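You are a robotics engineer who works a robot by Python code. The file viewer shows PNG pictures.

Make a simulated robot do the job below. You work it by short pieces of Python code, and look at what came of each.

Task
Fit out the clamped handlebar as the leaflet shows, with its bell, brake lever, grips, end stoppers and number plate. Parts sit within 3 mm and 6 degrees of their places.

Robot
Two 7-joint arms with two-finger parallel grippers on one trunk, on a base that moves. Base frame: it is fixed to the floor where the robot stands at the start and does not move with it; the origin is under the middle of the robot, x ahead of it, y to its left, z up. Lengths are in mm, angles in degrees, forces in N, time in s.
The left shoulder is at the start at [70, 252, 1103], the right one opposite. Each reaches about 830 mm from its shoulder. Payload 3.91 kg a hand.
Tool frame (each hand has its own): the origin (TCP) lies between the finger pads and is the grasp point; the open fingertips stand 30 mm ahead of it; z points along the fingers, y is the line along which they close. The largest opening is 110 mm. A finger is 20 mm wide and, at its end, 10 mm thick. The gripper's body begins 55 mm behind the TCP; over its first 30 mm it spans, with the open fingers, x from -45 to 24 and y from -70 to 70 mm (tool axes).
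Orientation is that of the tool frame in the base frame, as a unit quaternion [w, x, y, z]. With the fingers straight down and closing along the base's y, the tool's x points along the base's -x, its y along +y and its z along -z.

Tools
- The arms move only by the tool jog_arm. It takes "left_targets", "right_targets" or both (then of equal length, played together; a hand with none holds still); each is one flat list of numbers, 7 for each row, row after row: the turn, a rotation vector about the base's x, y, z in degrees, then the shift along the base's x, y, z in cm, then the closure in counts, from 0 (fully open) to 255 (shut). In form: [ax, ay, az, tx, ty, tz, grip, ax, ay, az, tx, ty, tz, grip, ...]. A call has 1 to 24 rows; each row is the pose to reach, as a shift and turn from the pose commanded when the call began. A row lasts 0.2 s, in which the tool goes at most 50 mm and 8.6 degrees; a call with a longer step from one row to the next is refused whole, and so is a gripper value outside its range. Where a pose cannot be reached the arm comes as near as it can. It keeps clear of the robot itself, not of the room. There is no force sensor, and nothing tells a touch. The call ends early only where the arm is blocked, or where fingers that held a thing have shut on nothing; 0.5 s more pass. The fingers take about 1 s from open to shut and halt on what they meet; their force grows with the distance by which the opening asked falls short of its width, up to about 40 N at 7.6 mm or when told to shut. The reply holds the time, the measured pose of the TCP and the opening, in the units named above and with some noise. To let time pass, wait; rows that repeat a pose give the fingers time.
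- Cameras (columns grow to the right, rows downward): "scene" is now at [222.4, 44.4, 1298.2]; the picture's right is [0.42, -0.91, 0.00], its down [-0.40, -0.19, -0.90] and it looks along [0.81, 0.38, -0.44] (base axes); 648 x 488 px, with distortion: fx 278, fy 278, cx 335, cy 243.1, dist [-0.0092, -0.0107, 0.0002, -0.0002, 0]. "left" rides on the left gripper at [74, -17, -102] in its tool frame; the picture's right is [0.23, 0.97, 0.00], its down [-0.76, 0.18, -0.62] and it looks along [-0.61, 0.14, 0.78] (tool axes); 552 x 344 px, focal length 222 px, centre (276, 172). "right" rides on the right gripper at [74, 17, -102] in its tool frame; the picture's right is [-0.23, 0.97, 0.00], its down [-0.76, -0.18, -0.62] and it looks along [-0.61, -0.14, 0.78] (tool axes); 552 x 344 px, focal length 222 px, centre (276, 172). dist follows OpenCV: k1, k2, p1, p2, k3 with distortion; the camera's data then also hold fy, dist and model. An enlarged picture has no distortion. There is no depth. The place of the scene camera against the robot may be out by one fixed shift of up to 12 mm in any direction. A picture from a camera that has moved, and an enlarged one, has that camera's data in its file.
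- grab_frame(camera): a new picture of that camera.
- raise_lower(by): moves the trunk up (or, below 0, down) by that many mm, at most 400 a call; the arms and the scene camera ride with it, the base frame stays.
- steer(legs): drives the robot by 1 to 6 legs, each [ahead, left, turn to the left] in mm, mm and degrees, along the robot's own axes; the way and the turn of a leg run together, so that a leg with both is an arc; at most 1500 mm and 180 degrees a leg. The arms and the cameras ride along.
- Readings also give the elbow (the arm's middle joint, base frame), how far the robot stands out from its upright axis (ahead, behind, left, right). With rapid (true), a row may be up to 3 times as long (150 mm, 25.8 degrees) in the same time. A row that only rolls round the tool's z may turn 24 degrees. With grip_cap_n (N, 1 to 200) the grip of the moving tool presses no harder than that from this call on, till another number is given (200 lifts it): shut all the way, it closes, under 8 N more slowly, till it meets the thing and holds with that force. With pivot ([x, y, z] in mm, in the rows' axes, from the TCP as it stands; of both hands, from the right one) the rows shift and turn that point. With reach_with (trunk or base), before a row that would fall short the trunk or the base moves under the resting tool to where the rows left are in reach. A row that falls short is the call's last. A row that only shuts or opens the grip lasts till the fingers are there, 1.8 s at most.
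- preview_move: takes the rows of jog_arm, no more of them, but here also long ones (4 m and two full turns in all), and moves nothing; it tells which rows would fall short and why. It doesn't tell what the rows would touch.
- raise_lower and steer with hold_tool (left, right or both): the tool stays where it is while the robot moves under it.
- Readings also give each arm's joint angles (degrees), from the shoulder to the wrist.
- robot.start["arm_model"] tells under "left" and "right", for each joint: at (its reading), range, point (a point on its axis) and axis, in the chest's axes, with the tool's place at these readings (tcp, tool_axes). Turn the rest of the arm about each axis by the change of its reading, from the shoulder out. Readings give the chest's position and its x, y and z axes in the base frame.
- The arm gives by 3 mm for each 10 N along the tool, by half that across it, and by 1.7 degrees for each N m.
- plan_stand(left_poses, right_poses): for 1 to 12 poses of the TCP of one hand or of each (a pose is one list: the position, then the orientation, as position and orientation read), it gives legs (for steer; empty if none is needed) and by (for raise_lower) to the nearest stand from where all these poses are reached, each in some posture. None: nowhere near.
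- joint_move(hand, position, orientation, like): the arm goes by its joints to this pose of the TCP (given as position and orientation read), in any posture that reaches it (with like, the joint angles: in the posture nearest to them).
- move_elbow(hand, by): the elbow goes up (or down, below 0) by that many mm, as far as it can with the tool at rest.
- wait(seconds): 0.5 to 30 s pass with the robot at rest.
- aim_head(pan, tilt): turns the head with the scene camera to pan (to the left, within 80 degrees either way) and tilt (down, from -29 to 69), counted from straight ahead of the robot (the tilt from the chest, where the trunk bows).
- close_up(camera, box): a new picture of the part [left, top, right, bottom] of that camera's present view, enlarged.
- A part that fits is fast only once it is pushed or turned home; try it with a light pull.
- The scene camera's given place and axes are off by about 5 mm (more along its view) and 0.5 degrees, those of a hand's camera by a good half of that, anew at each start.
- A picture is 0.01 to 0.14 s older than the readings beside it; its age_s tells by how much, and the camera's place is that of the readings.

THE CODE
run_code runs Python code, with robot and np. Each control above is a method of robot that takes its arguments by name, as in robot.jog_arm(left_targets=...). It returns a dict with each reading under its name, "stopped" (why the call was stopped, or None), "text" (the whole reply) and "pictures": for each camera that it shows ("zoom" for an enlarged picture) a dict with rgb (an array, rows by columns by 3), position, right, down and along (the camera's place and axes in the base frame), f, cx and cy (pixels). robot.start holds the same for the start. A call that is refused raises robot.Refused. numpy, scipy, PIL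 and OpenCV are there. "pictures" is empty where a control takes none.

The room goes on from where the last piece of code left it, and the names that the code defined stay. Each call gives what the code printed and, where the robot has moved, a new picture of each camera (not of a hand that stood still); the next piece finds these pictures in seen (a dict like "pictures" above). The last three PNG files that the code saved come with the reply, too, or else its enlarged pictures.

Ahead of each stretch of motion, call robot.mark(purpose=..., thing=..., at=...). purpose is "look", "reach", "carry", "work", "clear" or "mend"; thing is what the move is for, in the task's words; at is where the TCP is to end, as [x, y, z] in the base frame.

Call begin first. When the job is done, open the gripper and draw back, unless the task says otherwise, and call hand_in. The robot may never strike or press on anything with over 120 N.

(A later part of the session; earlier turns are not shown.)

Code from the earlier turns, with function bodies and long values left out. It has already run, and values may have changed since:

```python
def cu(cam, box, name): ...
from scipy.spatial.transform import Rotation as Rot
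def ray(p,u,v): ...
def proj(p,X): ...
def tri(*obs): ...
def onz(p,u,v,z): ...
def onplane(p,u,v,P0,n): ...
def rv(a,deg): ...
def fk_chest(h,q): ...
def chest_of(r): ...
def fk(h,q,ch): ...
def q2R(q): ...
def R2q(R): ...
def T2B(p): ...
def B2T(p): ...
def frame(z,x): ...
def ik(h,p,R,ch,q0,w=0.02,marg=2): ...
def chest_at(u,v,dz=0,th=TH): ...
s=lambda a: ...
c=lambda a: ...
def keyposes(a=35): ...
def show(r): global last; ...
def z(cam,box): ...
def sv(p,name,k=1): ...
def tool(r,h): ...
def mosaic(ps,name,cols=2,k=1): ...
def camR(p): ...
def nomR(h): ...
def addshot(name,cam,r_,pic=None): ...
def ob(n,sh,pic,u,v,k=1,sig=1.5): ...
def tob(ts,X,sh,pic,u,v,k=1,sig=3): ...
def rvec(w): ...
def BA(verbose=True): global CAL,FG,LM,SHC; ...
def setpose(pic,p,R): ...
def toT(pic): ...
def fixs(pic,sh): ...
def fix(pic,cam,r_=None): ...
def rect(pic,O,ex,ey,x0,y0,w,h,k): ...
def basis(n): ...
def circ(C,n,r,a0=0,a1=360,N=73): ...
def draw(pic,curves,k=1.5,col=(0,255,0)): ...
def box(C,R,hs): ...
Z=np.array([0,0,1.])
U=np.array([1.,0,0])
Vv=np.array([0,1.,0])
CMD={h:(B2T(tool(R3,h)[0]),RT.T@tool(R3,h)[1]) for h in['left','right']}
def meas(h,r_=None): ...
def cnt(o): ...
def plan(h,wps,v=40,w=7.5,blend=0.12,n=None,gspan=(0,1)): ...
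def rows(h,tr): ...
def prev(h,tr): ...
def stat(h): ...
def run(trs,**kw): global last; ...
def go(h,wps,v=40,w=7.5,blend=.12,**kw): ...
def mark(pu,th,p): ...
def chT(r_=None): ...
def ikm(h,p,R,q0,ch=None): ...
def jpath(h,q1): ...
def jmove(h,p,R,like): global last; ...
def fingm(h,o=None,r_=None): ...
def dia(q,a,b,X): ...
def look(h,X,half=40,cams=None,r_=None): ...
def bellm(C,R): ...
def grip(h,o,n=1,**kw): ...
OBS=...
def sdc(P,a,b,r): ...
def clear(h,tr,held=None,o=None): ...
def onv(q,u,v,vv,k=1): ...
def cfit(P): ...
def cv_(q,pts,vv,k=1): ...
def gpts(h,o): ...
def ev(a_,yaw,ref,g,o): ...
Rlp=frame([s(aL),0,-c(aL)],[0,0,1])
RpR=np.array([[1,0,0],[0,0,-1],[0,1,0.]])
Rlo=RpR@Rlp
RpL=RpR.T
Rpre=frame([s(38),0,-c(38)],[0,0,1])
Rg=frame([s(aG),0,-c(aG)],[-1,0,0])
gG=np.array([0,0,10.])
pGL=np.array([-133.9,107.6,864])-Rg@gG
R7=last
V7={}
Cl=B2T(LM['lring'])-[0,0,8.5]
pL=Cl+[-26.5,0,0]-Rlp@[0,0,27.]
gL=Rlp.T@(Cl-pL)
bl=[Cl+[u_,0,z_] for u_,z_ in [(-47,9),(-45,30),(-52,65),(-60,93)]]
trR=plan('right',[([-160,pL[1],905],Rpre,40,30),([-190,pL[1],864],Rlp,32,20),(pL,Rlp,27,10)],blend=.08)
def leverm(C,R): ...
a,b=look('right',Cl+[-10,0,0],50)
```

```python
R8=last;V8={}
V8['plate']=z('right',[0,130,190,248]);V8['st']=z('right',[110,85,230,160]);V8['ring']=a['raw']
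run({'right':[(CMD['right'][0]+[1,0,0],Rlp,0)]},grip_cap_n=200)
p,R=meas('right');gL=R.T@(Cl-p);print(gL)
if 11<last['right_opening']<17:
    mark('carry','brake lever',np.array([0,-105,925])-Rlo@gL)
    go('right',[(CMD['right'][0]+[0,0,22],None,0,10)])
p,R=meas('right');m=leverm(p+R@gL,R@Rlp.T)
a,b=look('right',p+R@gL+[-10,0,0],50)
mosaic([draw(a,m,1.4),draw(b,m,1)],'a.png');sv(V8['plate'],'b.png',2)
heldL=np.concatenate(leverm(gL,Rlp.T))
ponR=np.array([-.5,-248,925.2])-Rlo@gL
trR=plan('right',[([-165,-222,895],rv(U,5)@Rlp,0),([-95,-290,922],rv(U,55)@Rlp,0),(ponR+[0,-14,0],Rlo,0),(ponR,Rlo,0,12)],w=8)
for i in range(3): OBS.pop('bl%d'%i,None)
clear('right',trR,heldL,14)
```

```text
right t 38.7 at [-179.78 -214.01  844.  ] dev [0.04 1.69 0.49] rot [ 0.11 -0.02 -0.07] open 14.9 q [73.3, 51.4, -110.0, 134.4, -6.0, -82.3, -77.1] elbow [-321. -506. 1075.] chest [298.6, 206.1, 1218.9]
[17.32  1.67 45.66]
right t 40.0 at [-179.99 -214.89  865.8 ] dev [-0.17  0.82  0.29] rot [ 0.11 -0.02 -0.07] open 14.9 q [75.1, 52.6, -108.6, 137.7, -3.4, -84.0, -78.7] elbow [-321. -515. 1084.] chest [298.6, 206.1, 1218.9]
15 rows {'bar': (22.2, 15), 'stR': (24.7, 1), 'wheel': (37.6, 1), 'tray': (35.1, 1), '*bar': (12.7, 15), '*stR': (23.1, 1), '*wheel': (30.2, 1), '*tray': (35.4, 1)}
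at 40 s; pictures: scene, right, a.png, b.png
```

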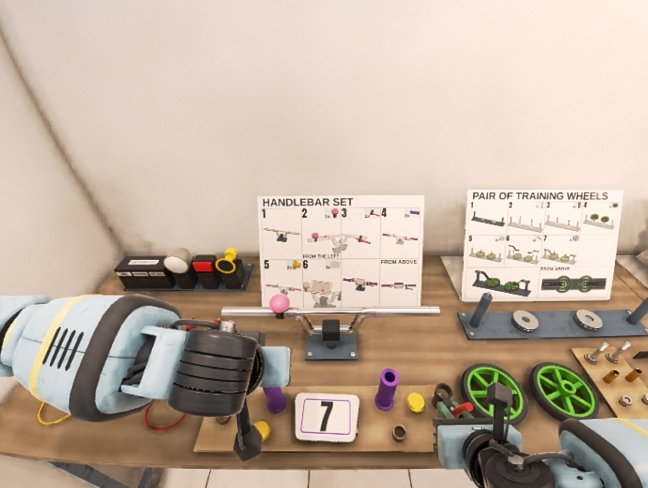

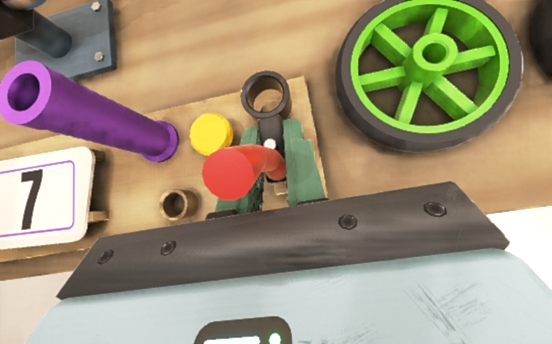

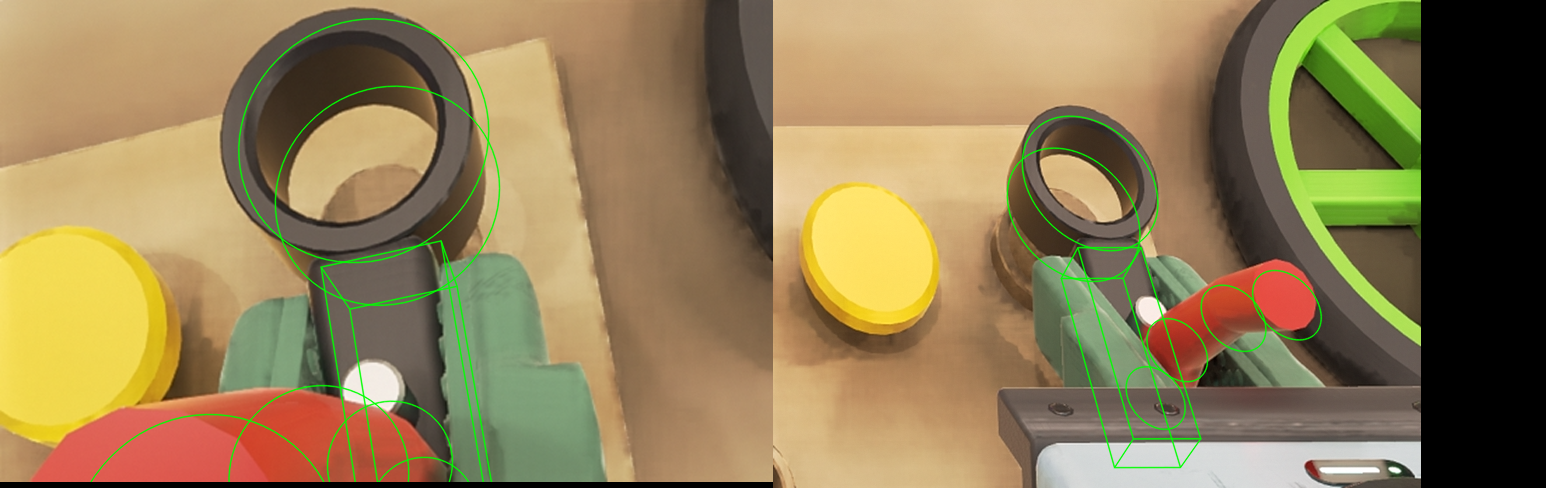

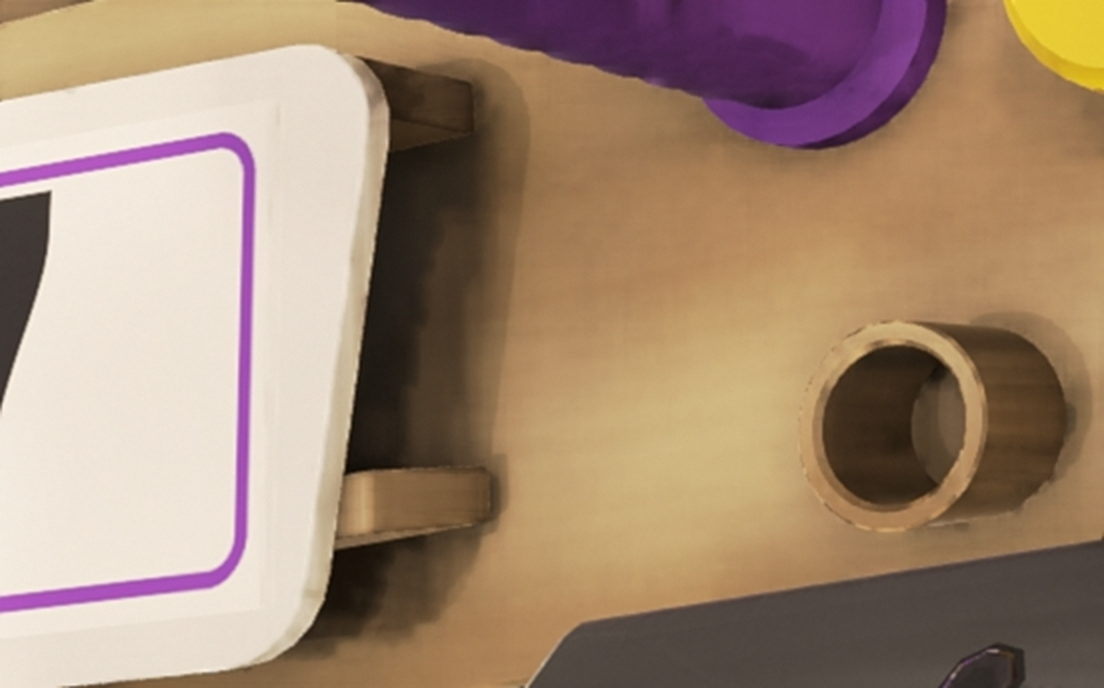

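```python
def cz_(q,pts,zz,k=1): return cfit([onz(q,u/k,v/k,zz)[:2] for u,v in pts])
zt=(p+R@gL)[2]+8.5+.3
cc,rr=cz_(a,[(357,7),(473,118),(335,251),(220,145),(262,42),(440,32),(445,195),(250,222)],zt,1.4);print(cc,rr)
gL=R.T@(np.r_[cc,zt-8.5]-p);print(gL)
ponR=np.array([-.5,-246,925.2])-Rlo@gL
trR=plan('right',[([-165,-222,895],rv(U,5)@Rlp,0),([-95,-290,922],rv(U,55)@Rlp,0),(ponR+[0,-14,0],Rlo,0),(ponR,Rlo,0,12)],w=8)
if clear('right',trR,heldL,14)>6:
    run({'right':trR})
    a,b=look('right',[0,-236,925],36)
    p,R=meas('right');m=leverm(p+R@gL,R@Rlp.T)[:2]+[circ([-.5,-227.8,925.2],Vv,10.2),circ([-.5,-207.8,925.2],Vv,10.8)]
    mosaic([draw(a,m,1.6),draw(b,m,1.1)],'a.png');sv(a,'b.png',2);sv(b,'c.png',1.5)
```

```text
[-133.13 -214.68] 16.04180098539217
[18.91 -0.23 46.88]
15 rows {'bar': (22.3, 15), 'stR': (24.7, 1), 'wheel': (37.6, 1), 'tray': (35.1, 1), '*bar': (10.0, 15), '*stR': (23.1, 1), '*wheel': (30.2, 1), '*tray': (35.4, 1)}
right t 43.6 at [ -47.17 -265.01  925.8 ] dev [ 0.18 -0.04  0.83] rot [-0.07  0.04 -0.04] open 14.9 q [17.2, 43.7, -17.9, 102.3, -41.0, 23.2, -8.7] elbow [-477. -488.  967.] chest [298.5, 206.1, 1219.1]
at 44 s; pictures: scene, right, a.png, b.png, c.png
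```

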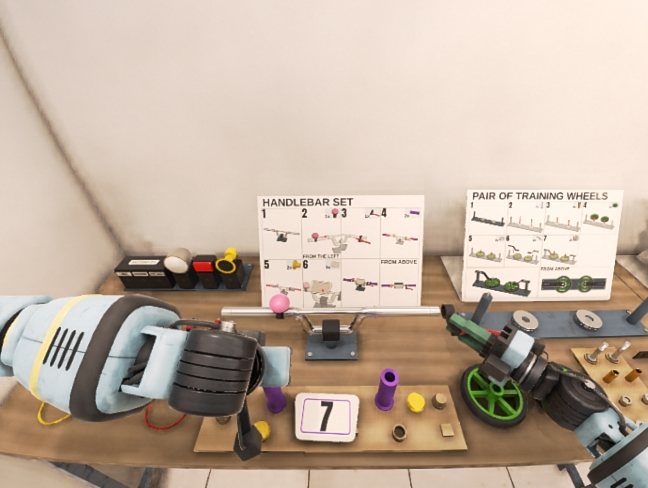

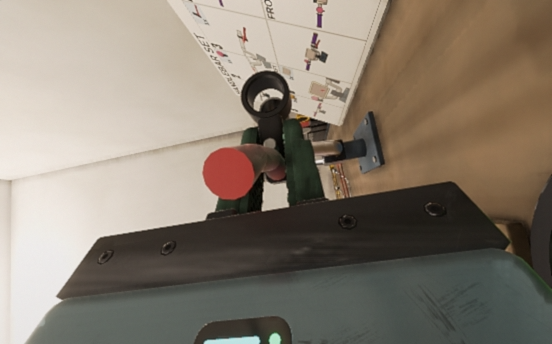

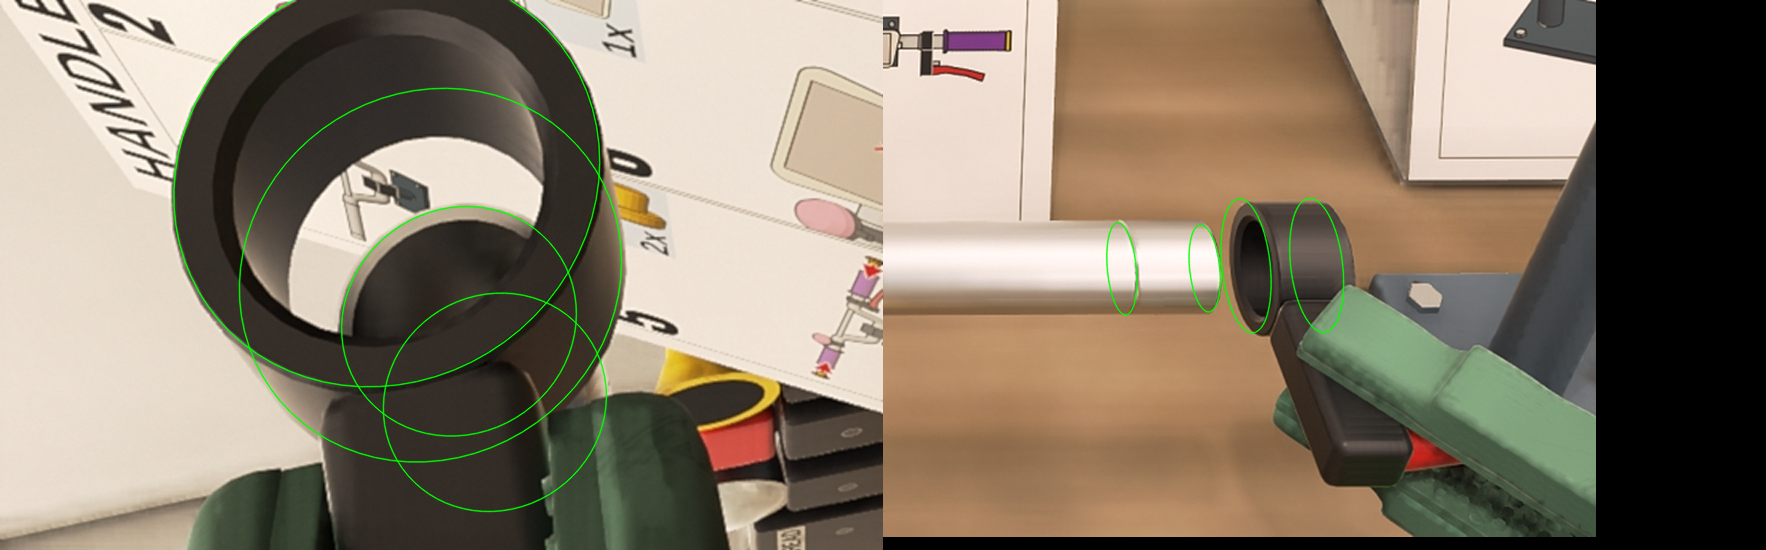

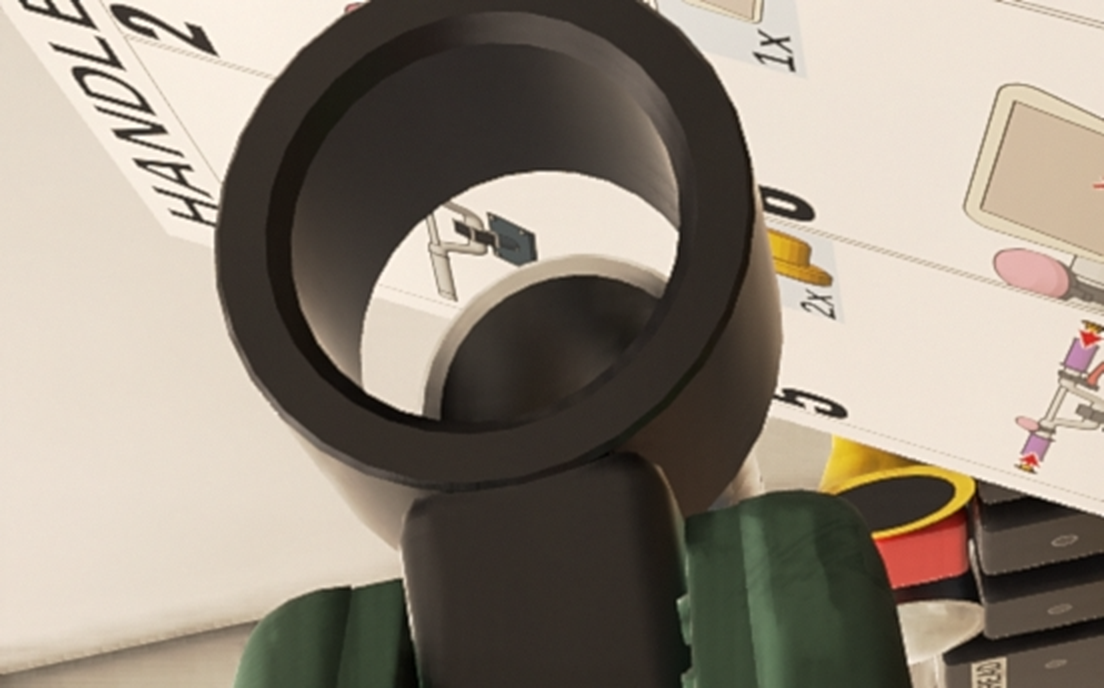

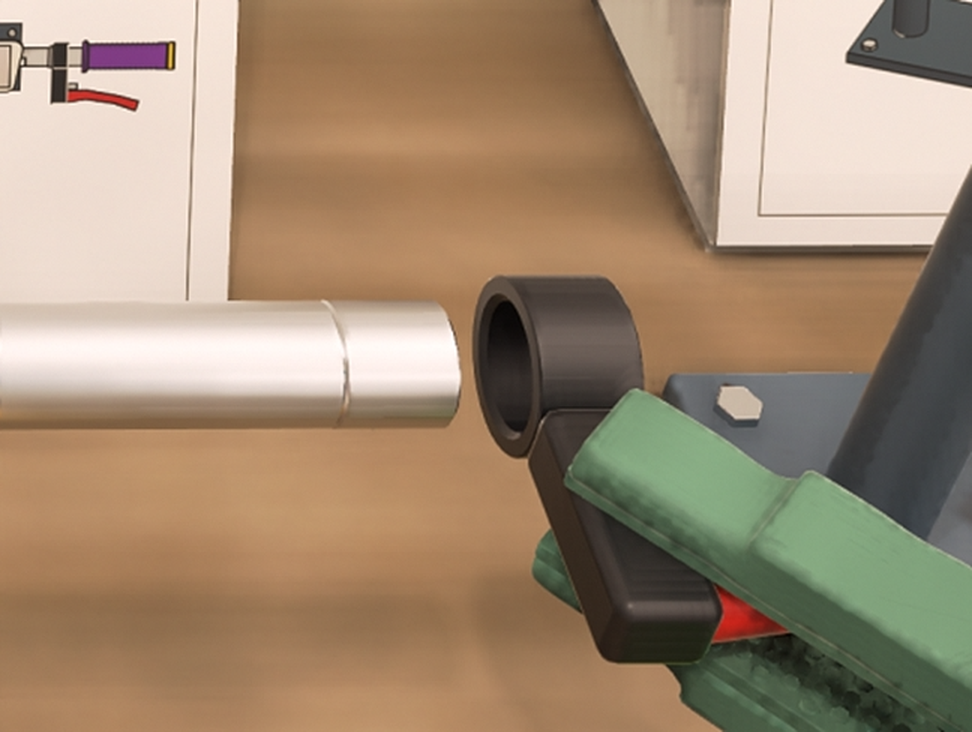

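```python
p0=CMD['right'][0]+[0.9,0,-0.6]
go('right',[(p0+[0,8,0],None,0,6),(p0+[0,27,0],None,0,5)])
a,b=look('right',[0,-224,925],36)
mosaic([draw(a,[],1.4),b],'a.png')
```

```text
right t 45.3 at [ -47.04 -239.76  925.7 ] dev [-0.58 -1.79  1.33] rot [-0.15 -0.1  -0.04] open 14.9 q [19.0, 42.6, -21.8, 103.8, -42.8, 19.2, -8.0] elbow [-470. -481.  962.] chest [298.6, 206.1, 1219.1]
at 45 s; pictures: scene, right, a.png
```

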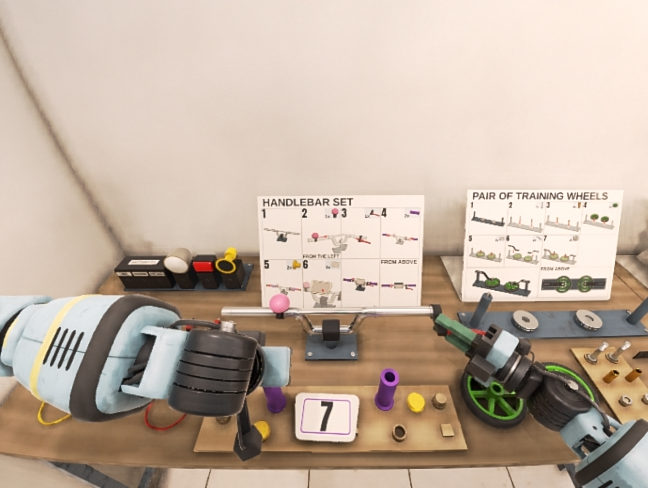

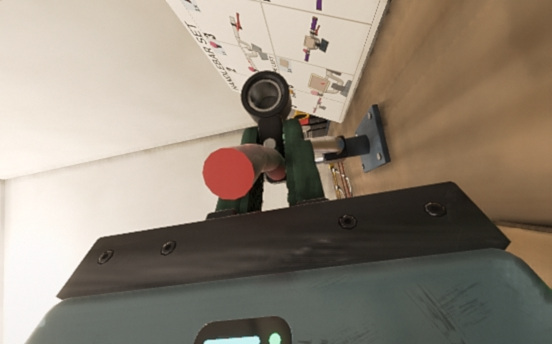

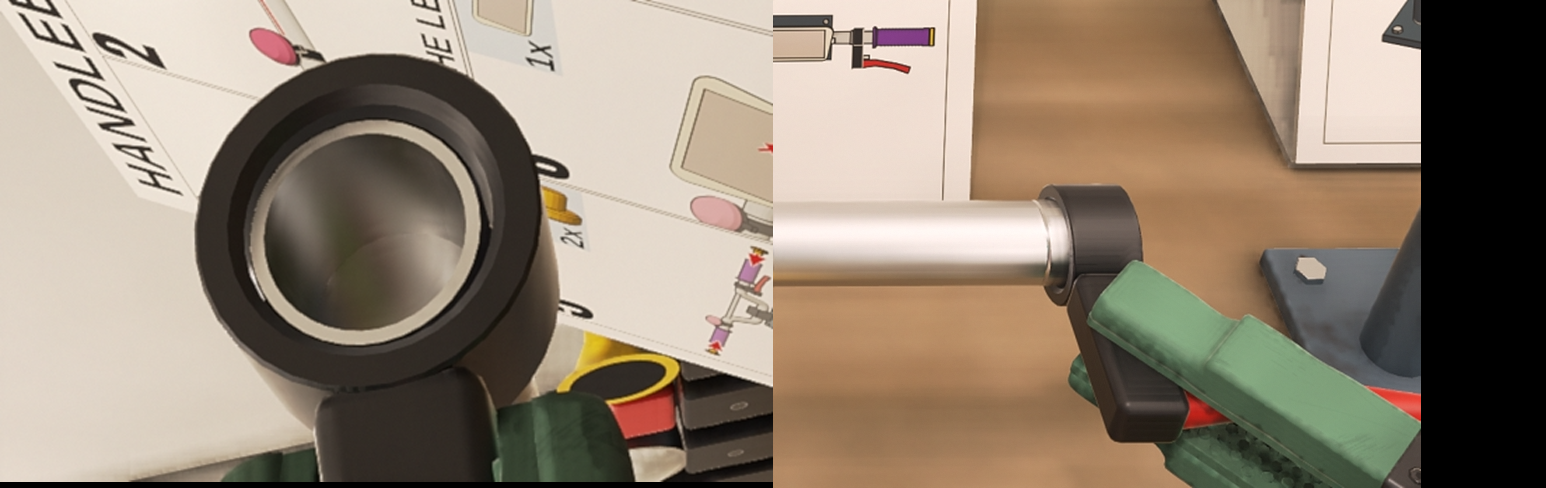

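```python
p0=CMD['right'][0].copy()
m=clear('right',plan('right',[(p0+[0,118,0],None,0,16)]),None,15)
if m>6:
    go('right',[(p0+[0,105,0],None,0,16)])
    a,b=look('right',[-10,-112,925],36)
    c_,=look('right',[-80,-150,925],110,['scene'])
    mosaic([b,c_],'a.png')
```

```text
9 rows {'bar': (7.6, 1), 'gR': (6.6, 9), 'stR': (32.9, 9), 'wheel': (37.4, 5)}
right t 47.4 at [ -46.35 -132.93  925.5 ] dev [0.1  0.04 1.13] rot [-0.15 -0.1  -0.04] open 14.9 q [29.4, 38.1, -40.6, 106.8, -48.3, 2.5, -5.5] elbow [-426. -455.  949.] chest [298.6, 206.2, 1219.0]
at 47 s; pictures: scene, right, a.png
```

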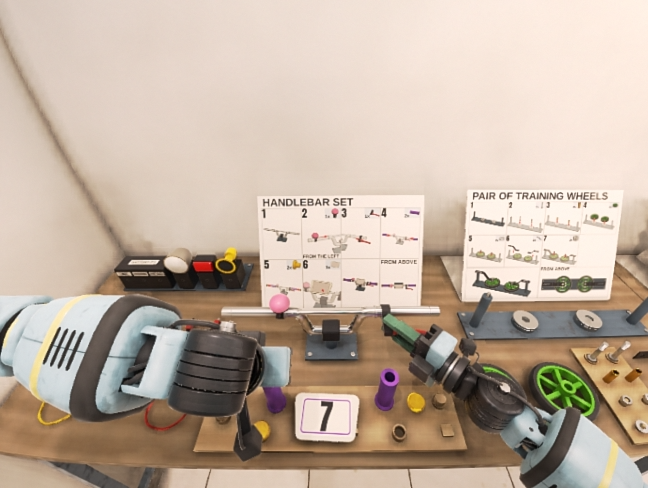

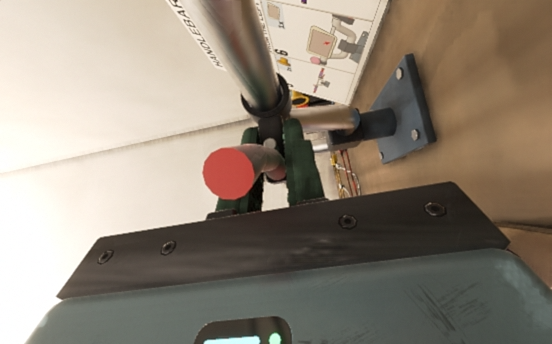

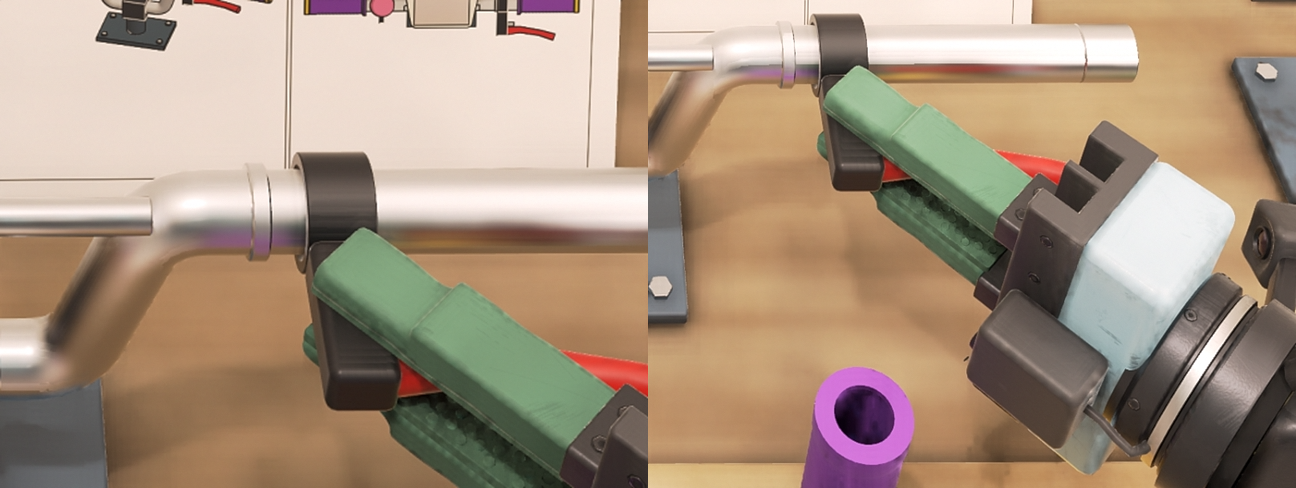

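```python
p0=CMD['right'][0].copy();pH=p0+[0,9.4,0.4]
mark('work','brake lever',pH)
go('right',[(pH+[0,-3,0],None,0,4),(pH+[0,4,0],None,0,2.5)])
a,b=look('right',[-10,-112,925],36);b0=b
sv(b,'a.png',2)
```

```text
right t 48.9 at [ -46.47 -123.03  923.7 ] dev [-0.01 -3.47 -1.07] rot [-0.15 -0.1  -0.04] open 14.9 q [30.6, 37.7, -42.5, 106.9, -48.3, 0.8, -5.5] elbow [-418. -453.  946.] chest [297.9, 204.5, 1219.0]
at 49 s; pictures: scene, right, a.png
```

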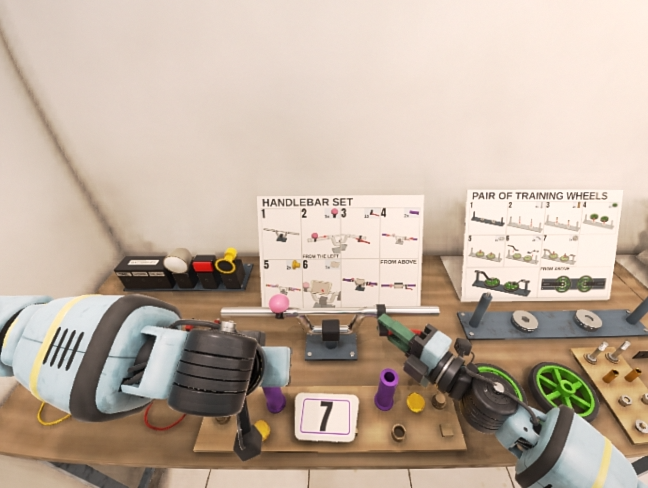

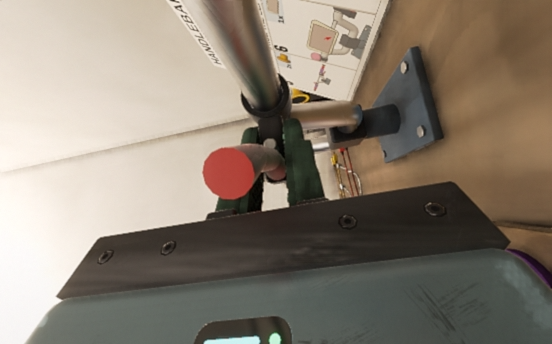

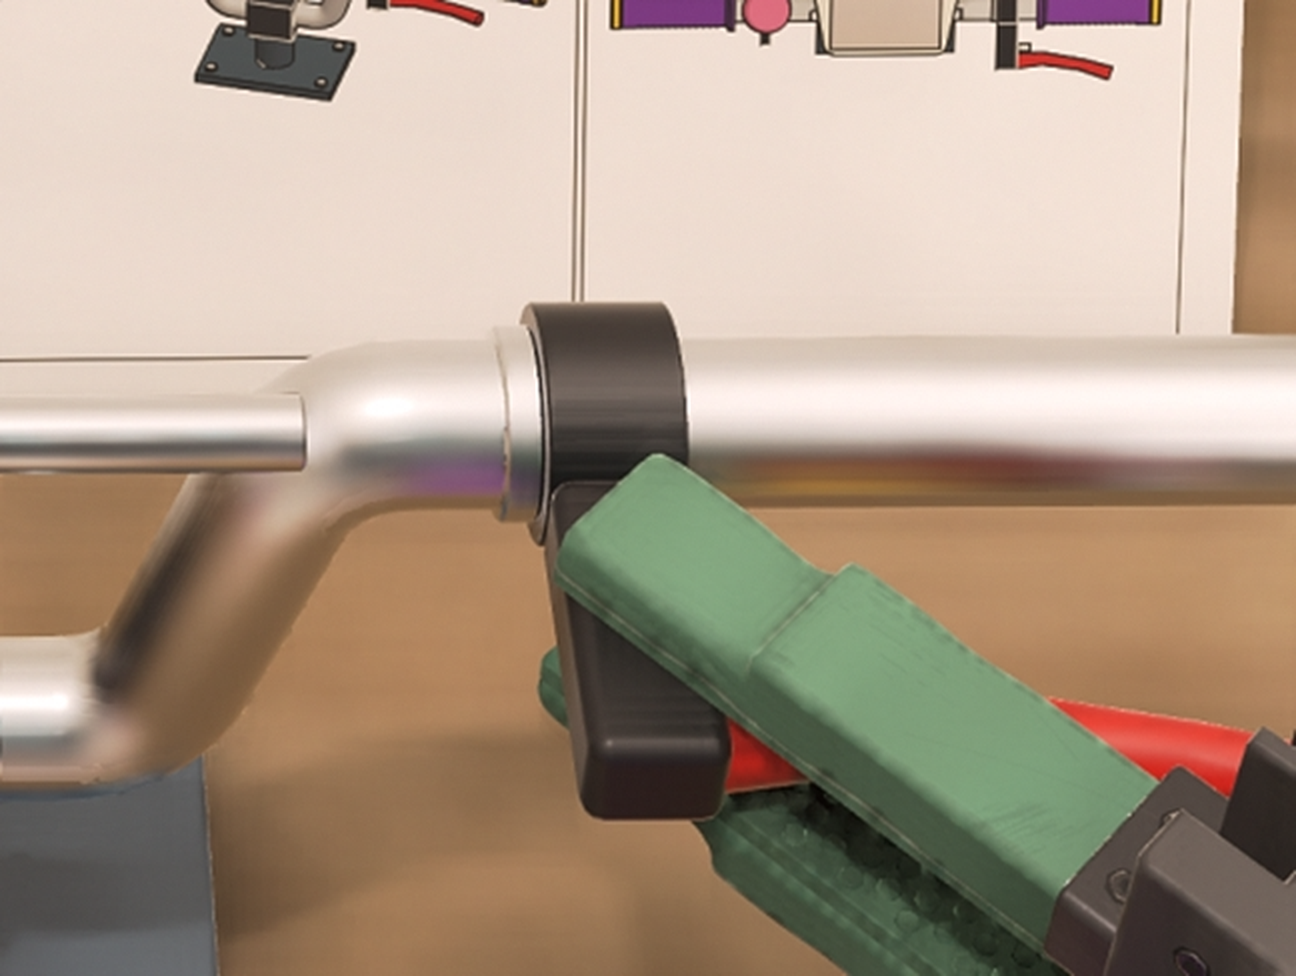

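```python
go('right',[(pH+[0,-1.7,0],None,0,3)])
a,b=look('right',[-10,-112,925],36)
mosaic([b0['rgb'][130:310,200:400],b['rgb'][130:310,200:400]],'a.png',k=3.5)
```

```text
right t 49.9 at [ -46.4  -123.15  923.8 ] dev [ 0.06  2.11 -0.97] rot [-0.11 -0.03  0.04] open 14.9 q [30.4, 37.7, -42.2, 106.9, -48.2, 1.1, -5.6] elbow [-420. -450.  950.] chest [297.5, 206.0, 1219.7]
at 50 s; pictures: scene, a.png
```

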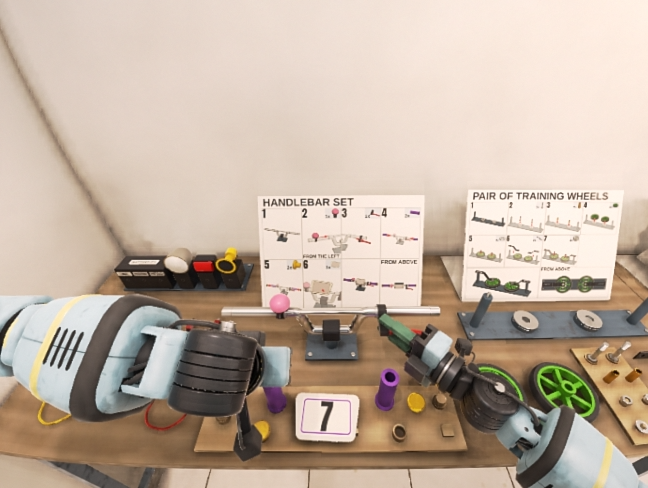

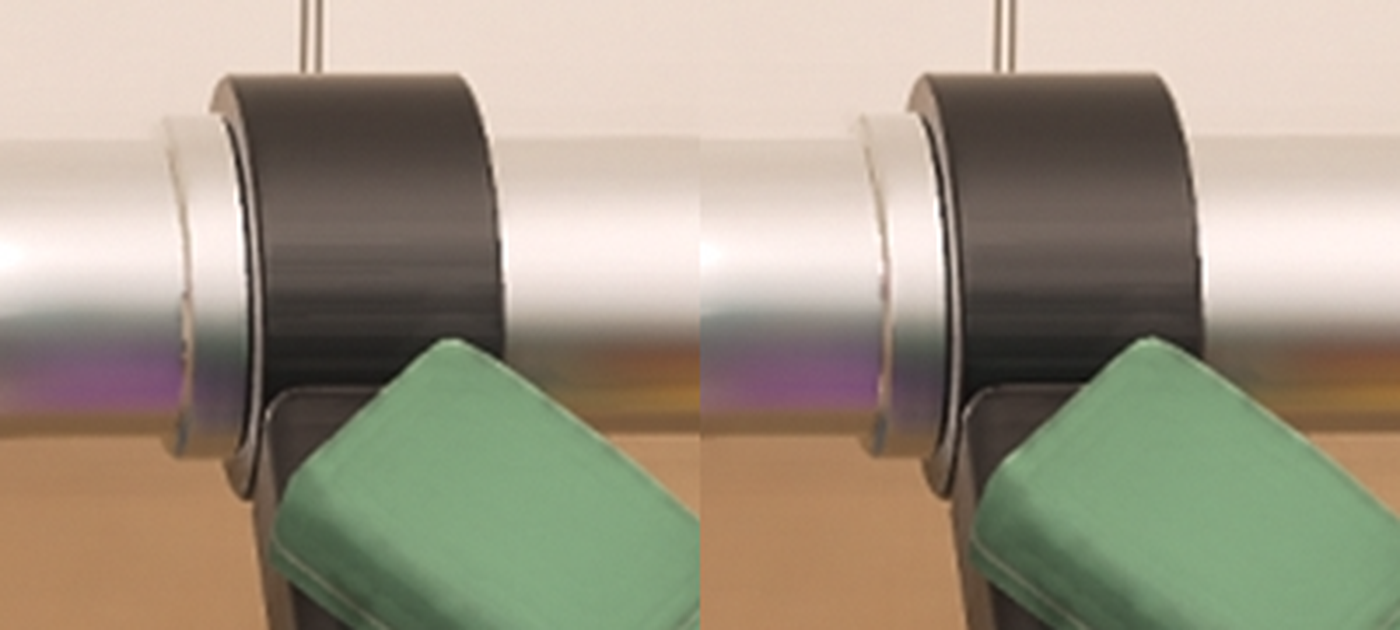

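```python
mark('clear','brake lever',pH-Rlo[:,2]*75)
run({'right':[(pH,Rlo,34)]})
Lh=np.array([-.5,-106,925.2]);blh=[Lh+[u_,-z_,0] for u_,z_ in [(-47,9),(-45,30),(-52,65),(-60,93)]]
for i in range(3): OBS['bl%d'%i]=(blh[i],blh[i+1],6.5)
OBS['lbody']=(Lh+[-15,0,0],Lh+[-55,0,0],11);OBS['lring']=(Lh+[0,9,0],Lh+[0,-9,0],16)
pGR=np.array([-129.3,-107.5,864])-Rg@gG
def slerp(Ra,Rb,f): return Rot.from_rotvec(f*Rot.from_matrix(Rb@Ra.T).as_rotvec()).as_matrix()@Ra
trR=plan('right',[(pH-Rlo[:,2]*78,Rlo,40,22),([-125,-170,985],slerp(Rlo,Rg,.35),50),([-135,-125,990],slerp(Rlo,Rg,.8),54),(pGR+[0,0,95],Rg,54)],w=8.2,blend=.08)
m=clear('right',trR);prev('right',trR)
RgR=RpR@Rg;RgL=RpL@Rg
prev('right',trR[1::2]+[(pGR,Rg,0),(pGR+[0,0,30],Rg,0),(np.array([-100,-260,935]),rv(U,45)@Rg,0),(np.array([0,-310,925]),RgR,0),(np.array([0,-195,925]),RgR,0)])
prev('left',[(pGL,Rg,0),(pGL+[0,0,30],Rg,0),(np.array([-100,260,935]),rv(U,-45)@Rg,0),(np.array([0,310,925]),RgL,0),(np.array([0,195,925]),RgL,0)])
```

```text
right t 50.6 at [ -46.44 -123.35  923.8 ] dev [ 0.01  0.22 -0.97] rot [-0.15 -0.1  -0.04] open 34.3 q [30.4, 37.7, -42.3, 106.9, -48.2, 1.0, -5.6] elbow [-420. -450.  950.] chest [297.4, 205.6, 1219.8]
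21 rows {'bar': (14.8, 1), 'gR': (10.5, 1), 'stR': (33.3, 3), 'bl0': (10.2, 1), 'bl1': (10.2, 1), 'bl2': (9.1, 1), 'lbody': (5.7, 1), 'lring': (9.7, 1)}
every row is in reach
every row is in reach
every row is in reach
at 51 s; pictures: scene, right
```

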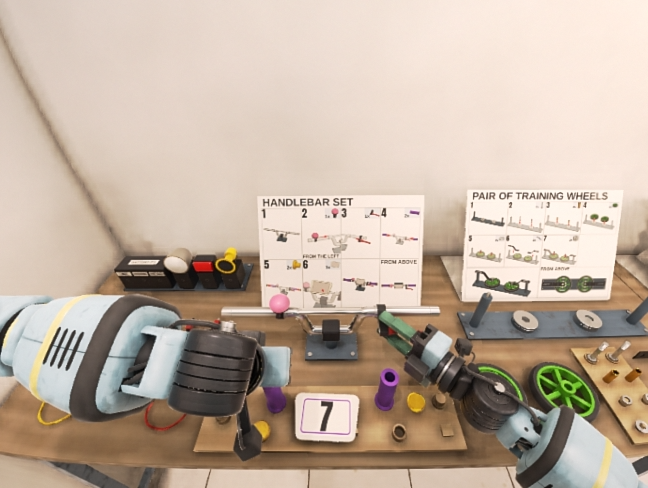

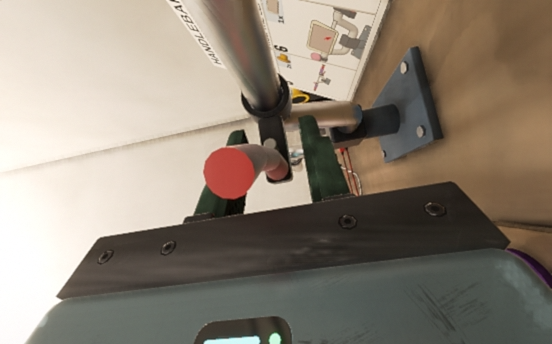

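```python
mark('reach','grips',pGR)
run({'right':trR})
def gripm(C,ax): # C = outer end centre, ax = outward axis
    C=np.array(C,float);ax=np.array(ax,float)
    return [circ(C,ax,16),circ(C,ax,9.6),circ(C-98.5*ax,ax,19.5),circ(C-94.5*ax,ax,19.5)]
ims=[]
for h,n in[('left','gL'),('right','gR')]:
    a,=look(h,B2T(LM[n])-[0,0,30],60,[h]);ims.append(draw(a,gripm(B2T(LM[n]),Z),1.4))
mosaic(ims,'a.png')
a,=look('right',Lh+[-30,-30,0],70,['right']);sv(draw(a,leverm(Lh,RpR),2),'b.png')
```

```text
right t 57.6 at [-134.79 -106.7   968.4 ] dev [-0.49  0.8   0.74] rot [-0.12  0.15  0.04] open 53.6 q [99.3, 31.1, -98.0, 130.4, 47.1, -90.9, 100.8] elbow [-205. -411. 1165.] chest [297.8, 205.7, 1219.2]
at 58 s; pictures: scene, right, a.png, b.png
```

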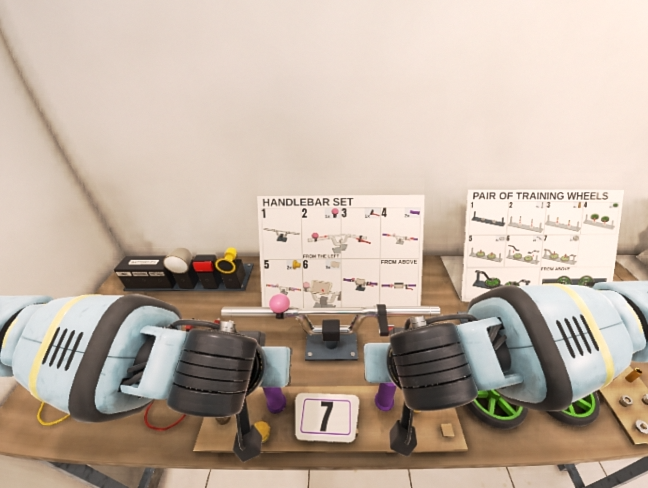

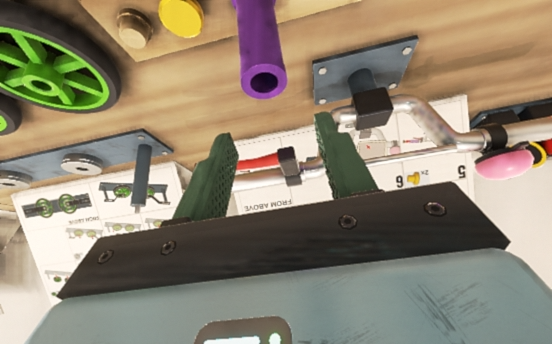

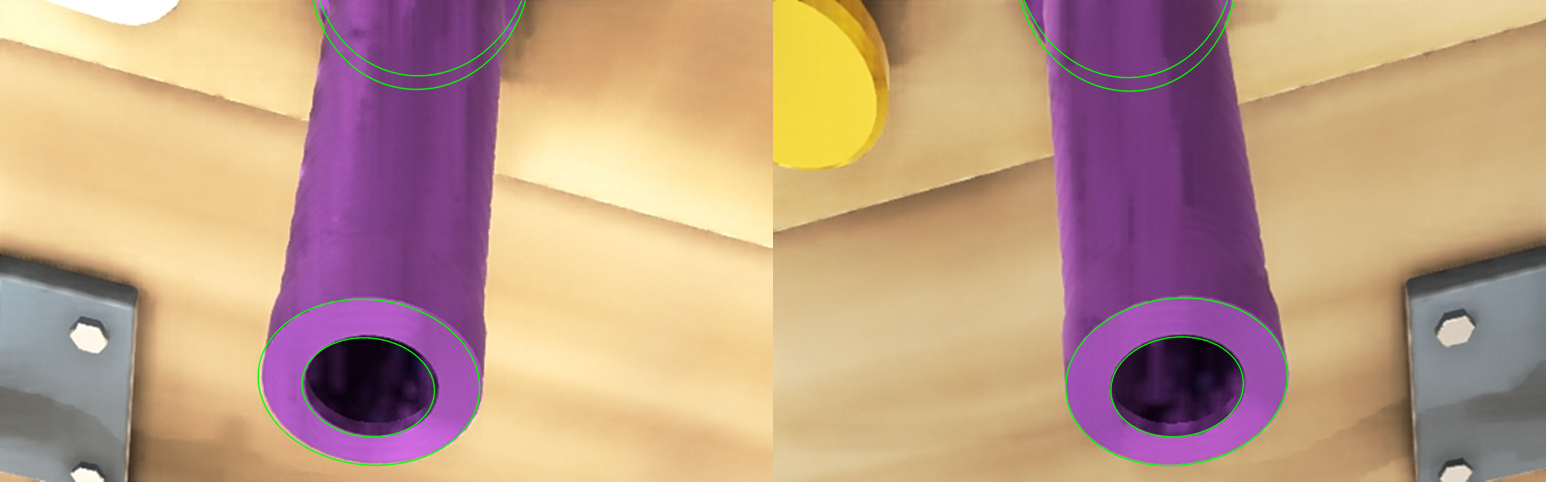

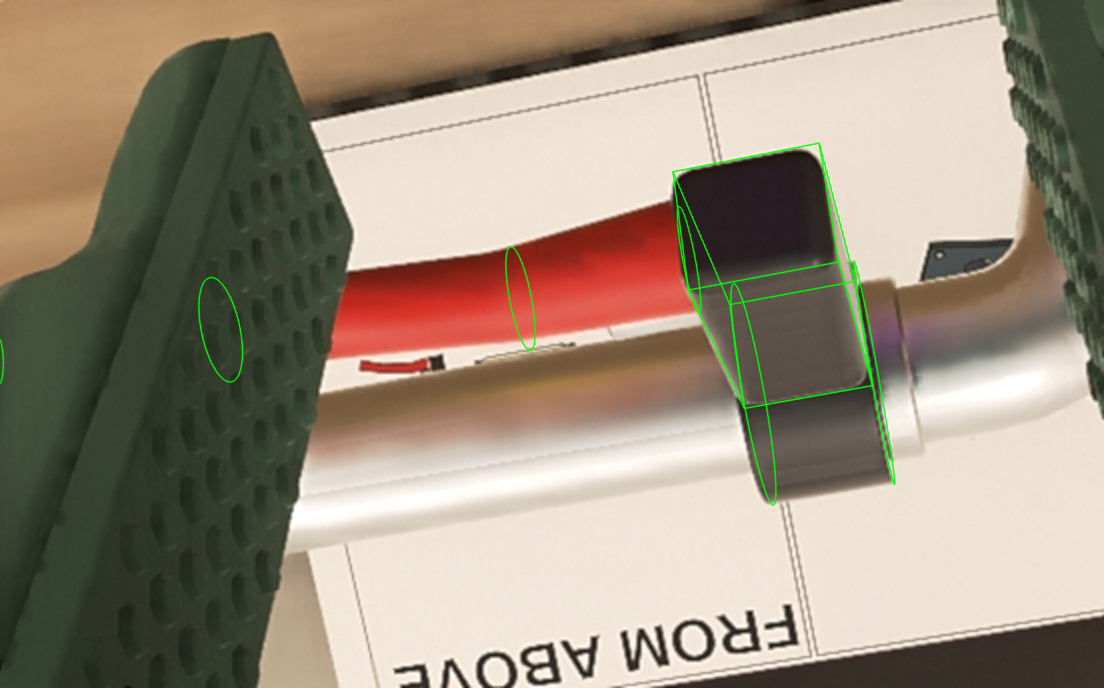

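```python
tl=plan('left',[(pGL+[0,.7,0],Rg,46,22)]);tr_=plan('right',[(pGR+[0,-.4,0],Rg,46,22)])
if min(clear('left',tl),clear('right',tr_))>4:
    run({'left':tl,'right':tr_})
ims=[];GP={}
for h,n in[('left','gL'),('right','gR')]:
    a,=look(h,B2T(LM[n])-[0,0,40],85,[h]);GP[h]=a;ims.append(draw(a,gripm(B2T(LM[n]),Z),1.4))
mosaic(ims,'a.png')
```

```text
6 rows {'gL': (6.1, 6), 'stL': (39.4, 6), 'tray': (35.2, 6)}
6 rows {'gR': (5.9, 6), 'stR': (13.4, 6), 'tray': (35.2, 6)}
left t 59.3 at [-139.81  108.17  872.1 ] dev [-0.91 -0.13 -0.56] rot [ 0.03  0.02 -0.15] open 48.4 q [87.0, 35.9, -104.2, 126.4, 30.5, -83.9, 99.9] elbow [-229.  414. 1104.] chest [297.5, 205.5, 1219.5]
right t 59.3 at [-132.97 -106.82  873.9 ] dev [1.33 1.08 1.24] rot [-0.26  0.17  0.12] open 46.8 q [90.2, 29.7, -106.3, 122.6, 33.6, -83.5, 102.2] elbow [-214. -407. 1115.] chest [297.5, 205.5, 1219.5]
at 59 s; pictures: scene, right, left, a.png
```

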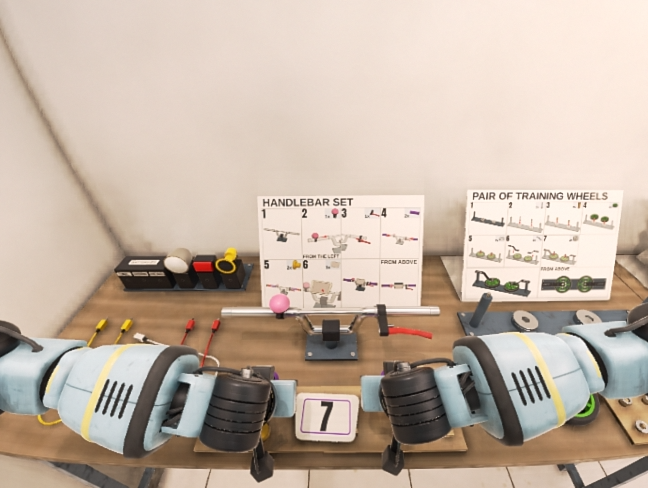

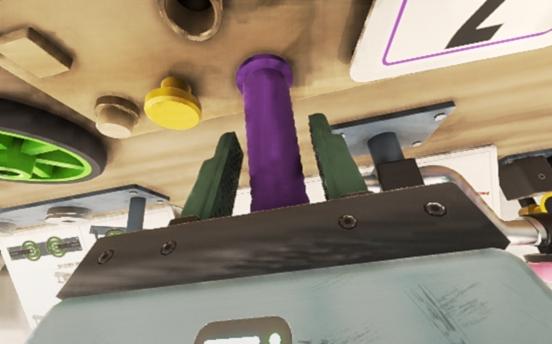

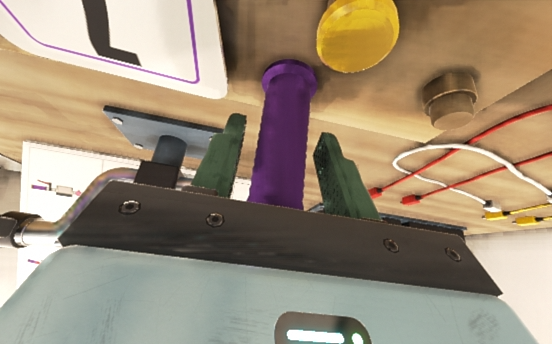

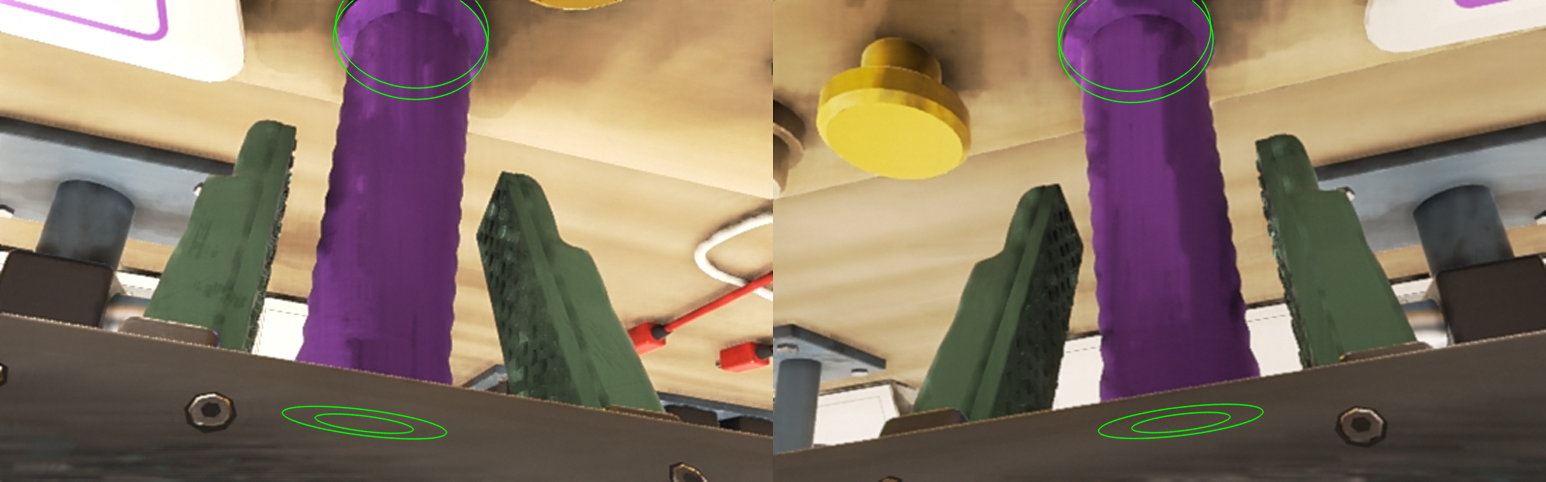

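```python
R9=last;V9={}
V9['Lfl']=z('left',[240,45,340,107]);V9['Rfl']=z('right',[214,40,314,102]);V9['Rst']=z('right',[120,70,230,139]);V9['Lst']=z('left',[290,0,430,87])
V9['Lpl']=z('left',[0,0,240,150]);V9['Rpl']=z('right',[312,0,552,150])
run({'left':[(CMD['left'][0]+[0,-.6,0],Rg,0)],'right':[(CMD['right'][0]+[0,-.6,0],Rg,0)]},grip_cap_n=200)
if all(27<last[h+'_opening']<34 for h in CMD):
    mark('carry','grips',[0,197,925])
    run({h:plan(h,[(CMD[h][0]+[0,0,45],None,0,14)]) for h in CMD})
V9['Lfl2']=z('left',[240,45,340,107]);V9['Rfl2']=z('right',[214,40,314,102])
mosaic([V9[k] for k in['Lfl','Rfl','Lfl2','Rfl2','Lst','Rst']],'a.png')
```

```text
left t 59.9 at [-139.93  108.09  872.6 ] dev [-1.03  0.39 -0.06] rot [-0.07 -0.11 -0.28] open 30.0 q [87.0, 35.9, -104.1, 126.4, 30.5, -83.9, 99.9] elbow [-230.  409. 1105.] chest [297.4, 205.6, 1219.4]
right t 59.9 at [-133.22 -107.89  874.2 ] dev [1.08 0.61 1.54] rot [-0.25  0.05  0.01] open 29.9 q [90.2, 29.9, -106.2, 122.9, 33.4, -83.6, 102.2] elbow [-217. -410. 1114.] chest [297.4, 205.6, 1219.4]
left t 61.4 at [-139.09  108.61  917.7 ] dev [-0.19  0.91  0.04] rot [-0.08  0.03 -0.18] open 30.0 q [91.6, 36.7, -100.9, 130.7, 36.9, -87.5, 99.3] elbow [-224.  412. 1129.] chest [297.6, 205.5, 1219.6]
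right t 61.4 at [-135.   -109.32  917.1 ] dev [-0.7  -0.82 -0.56] rot [-0.27  0.14  0.14] open 29.9 q [94.4, 30.8, -102.9, 127.0, 39.4, -87.0, 101.4] elbow [-209. -411. 1140.] chest [297.6, 205.5, 1219.6]
at 61 s; pictures: scene, right, left, a.png
```

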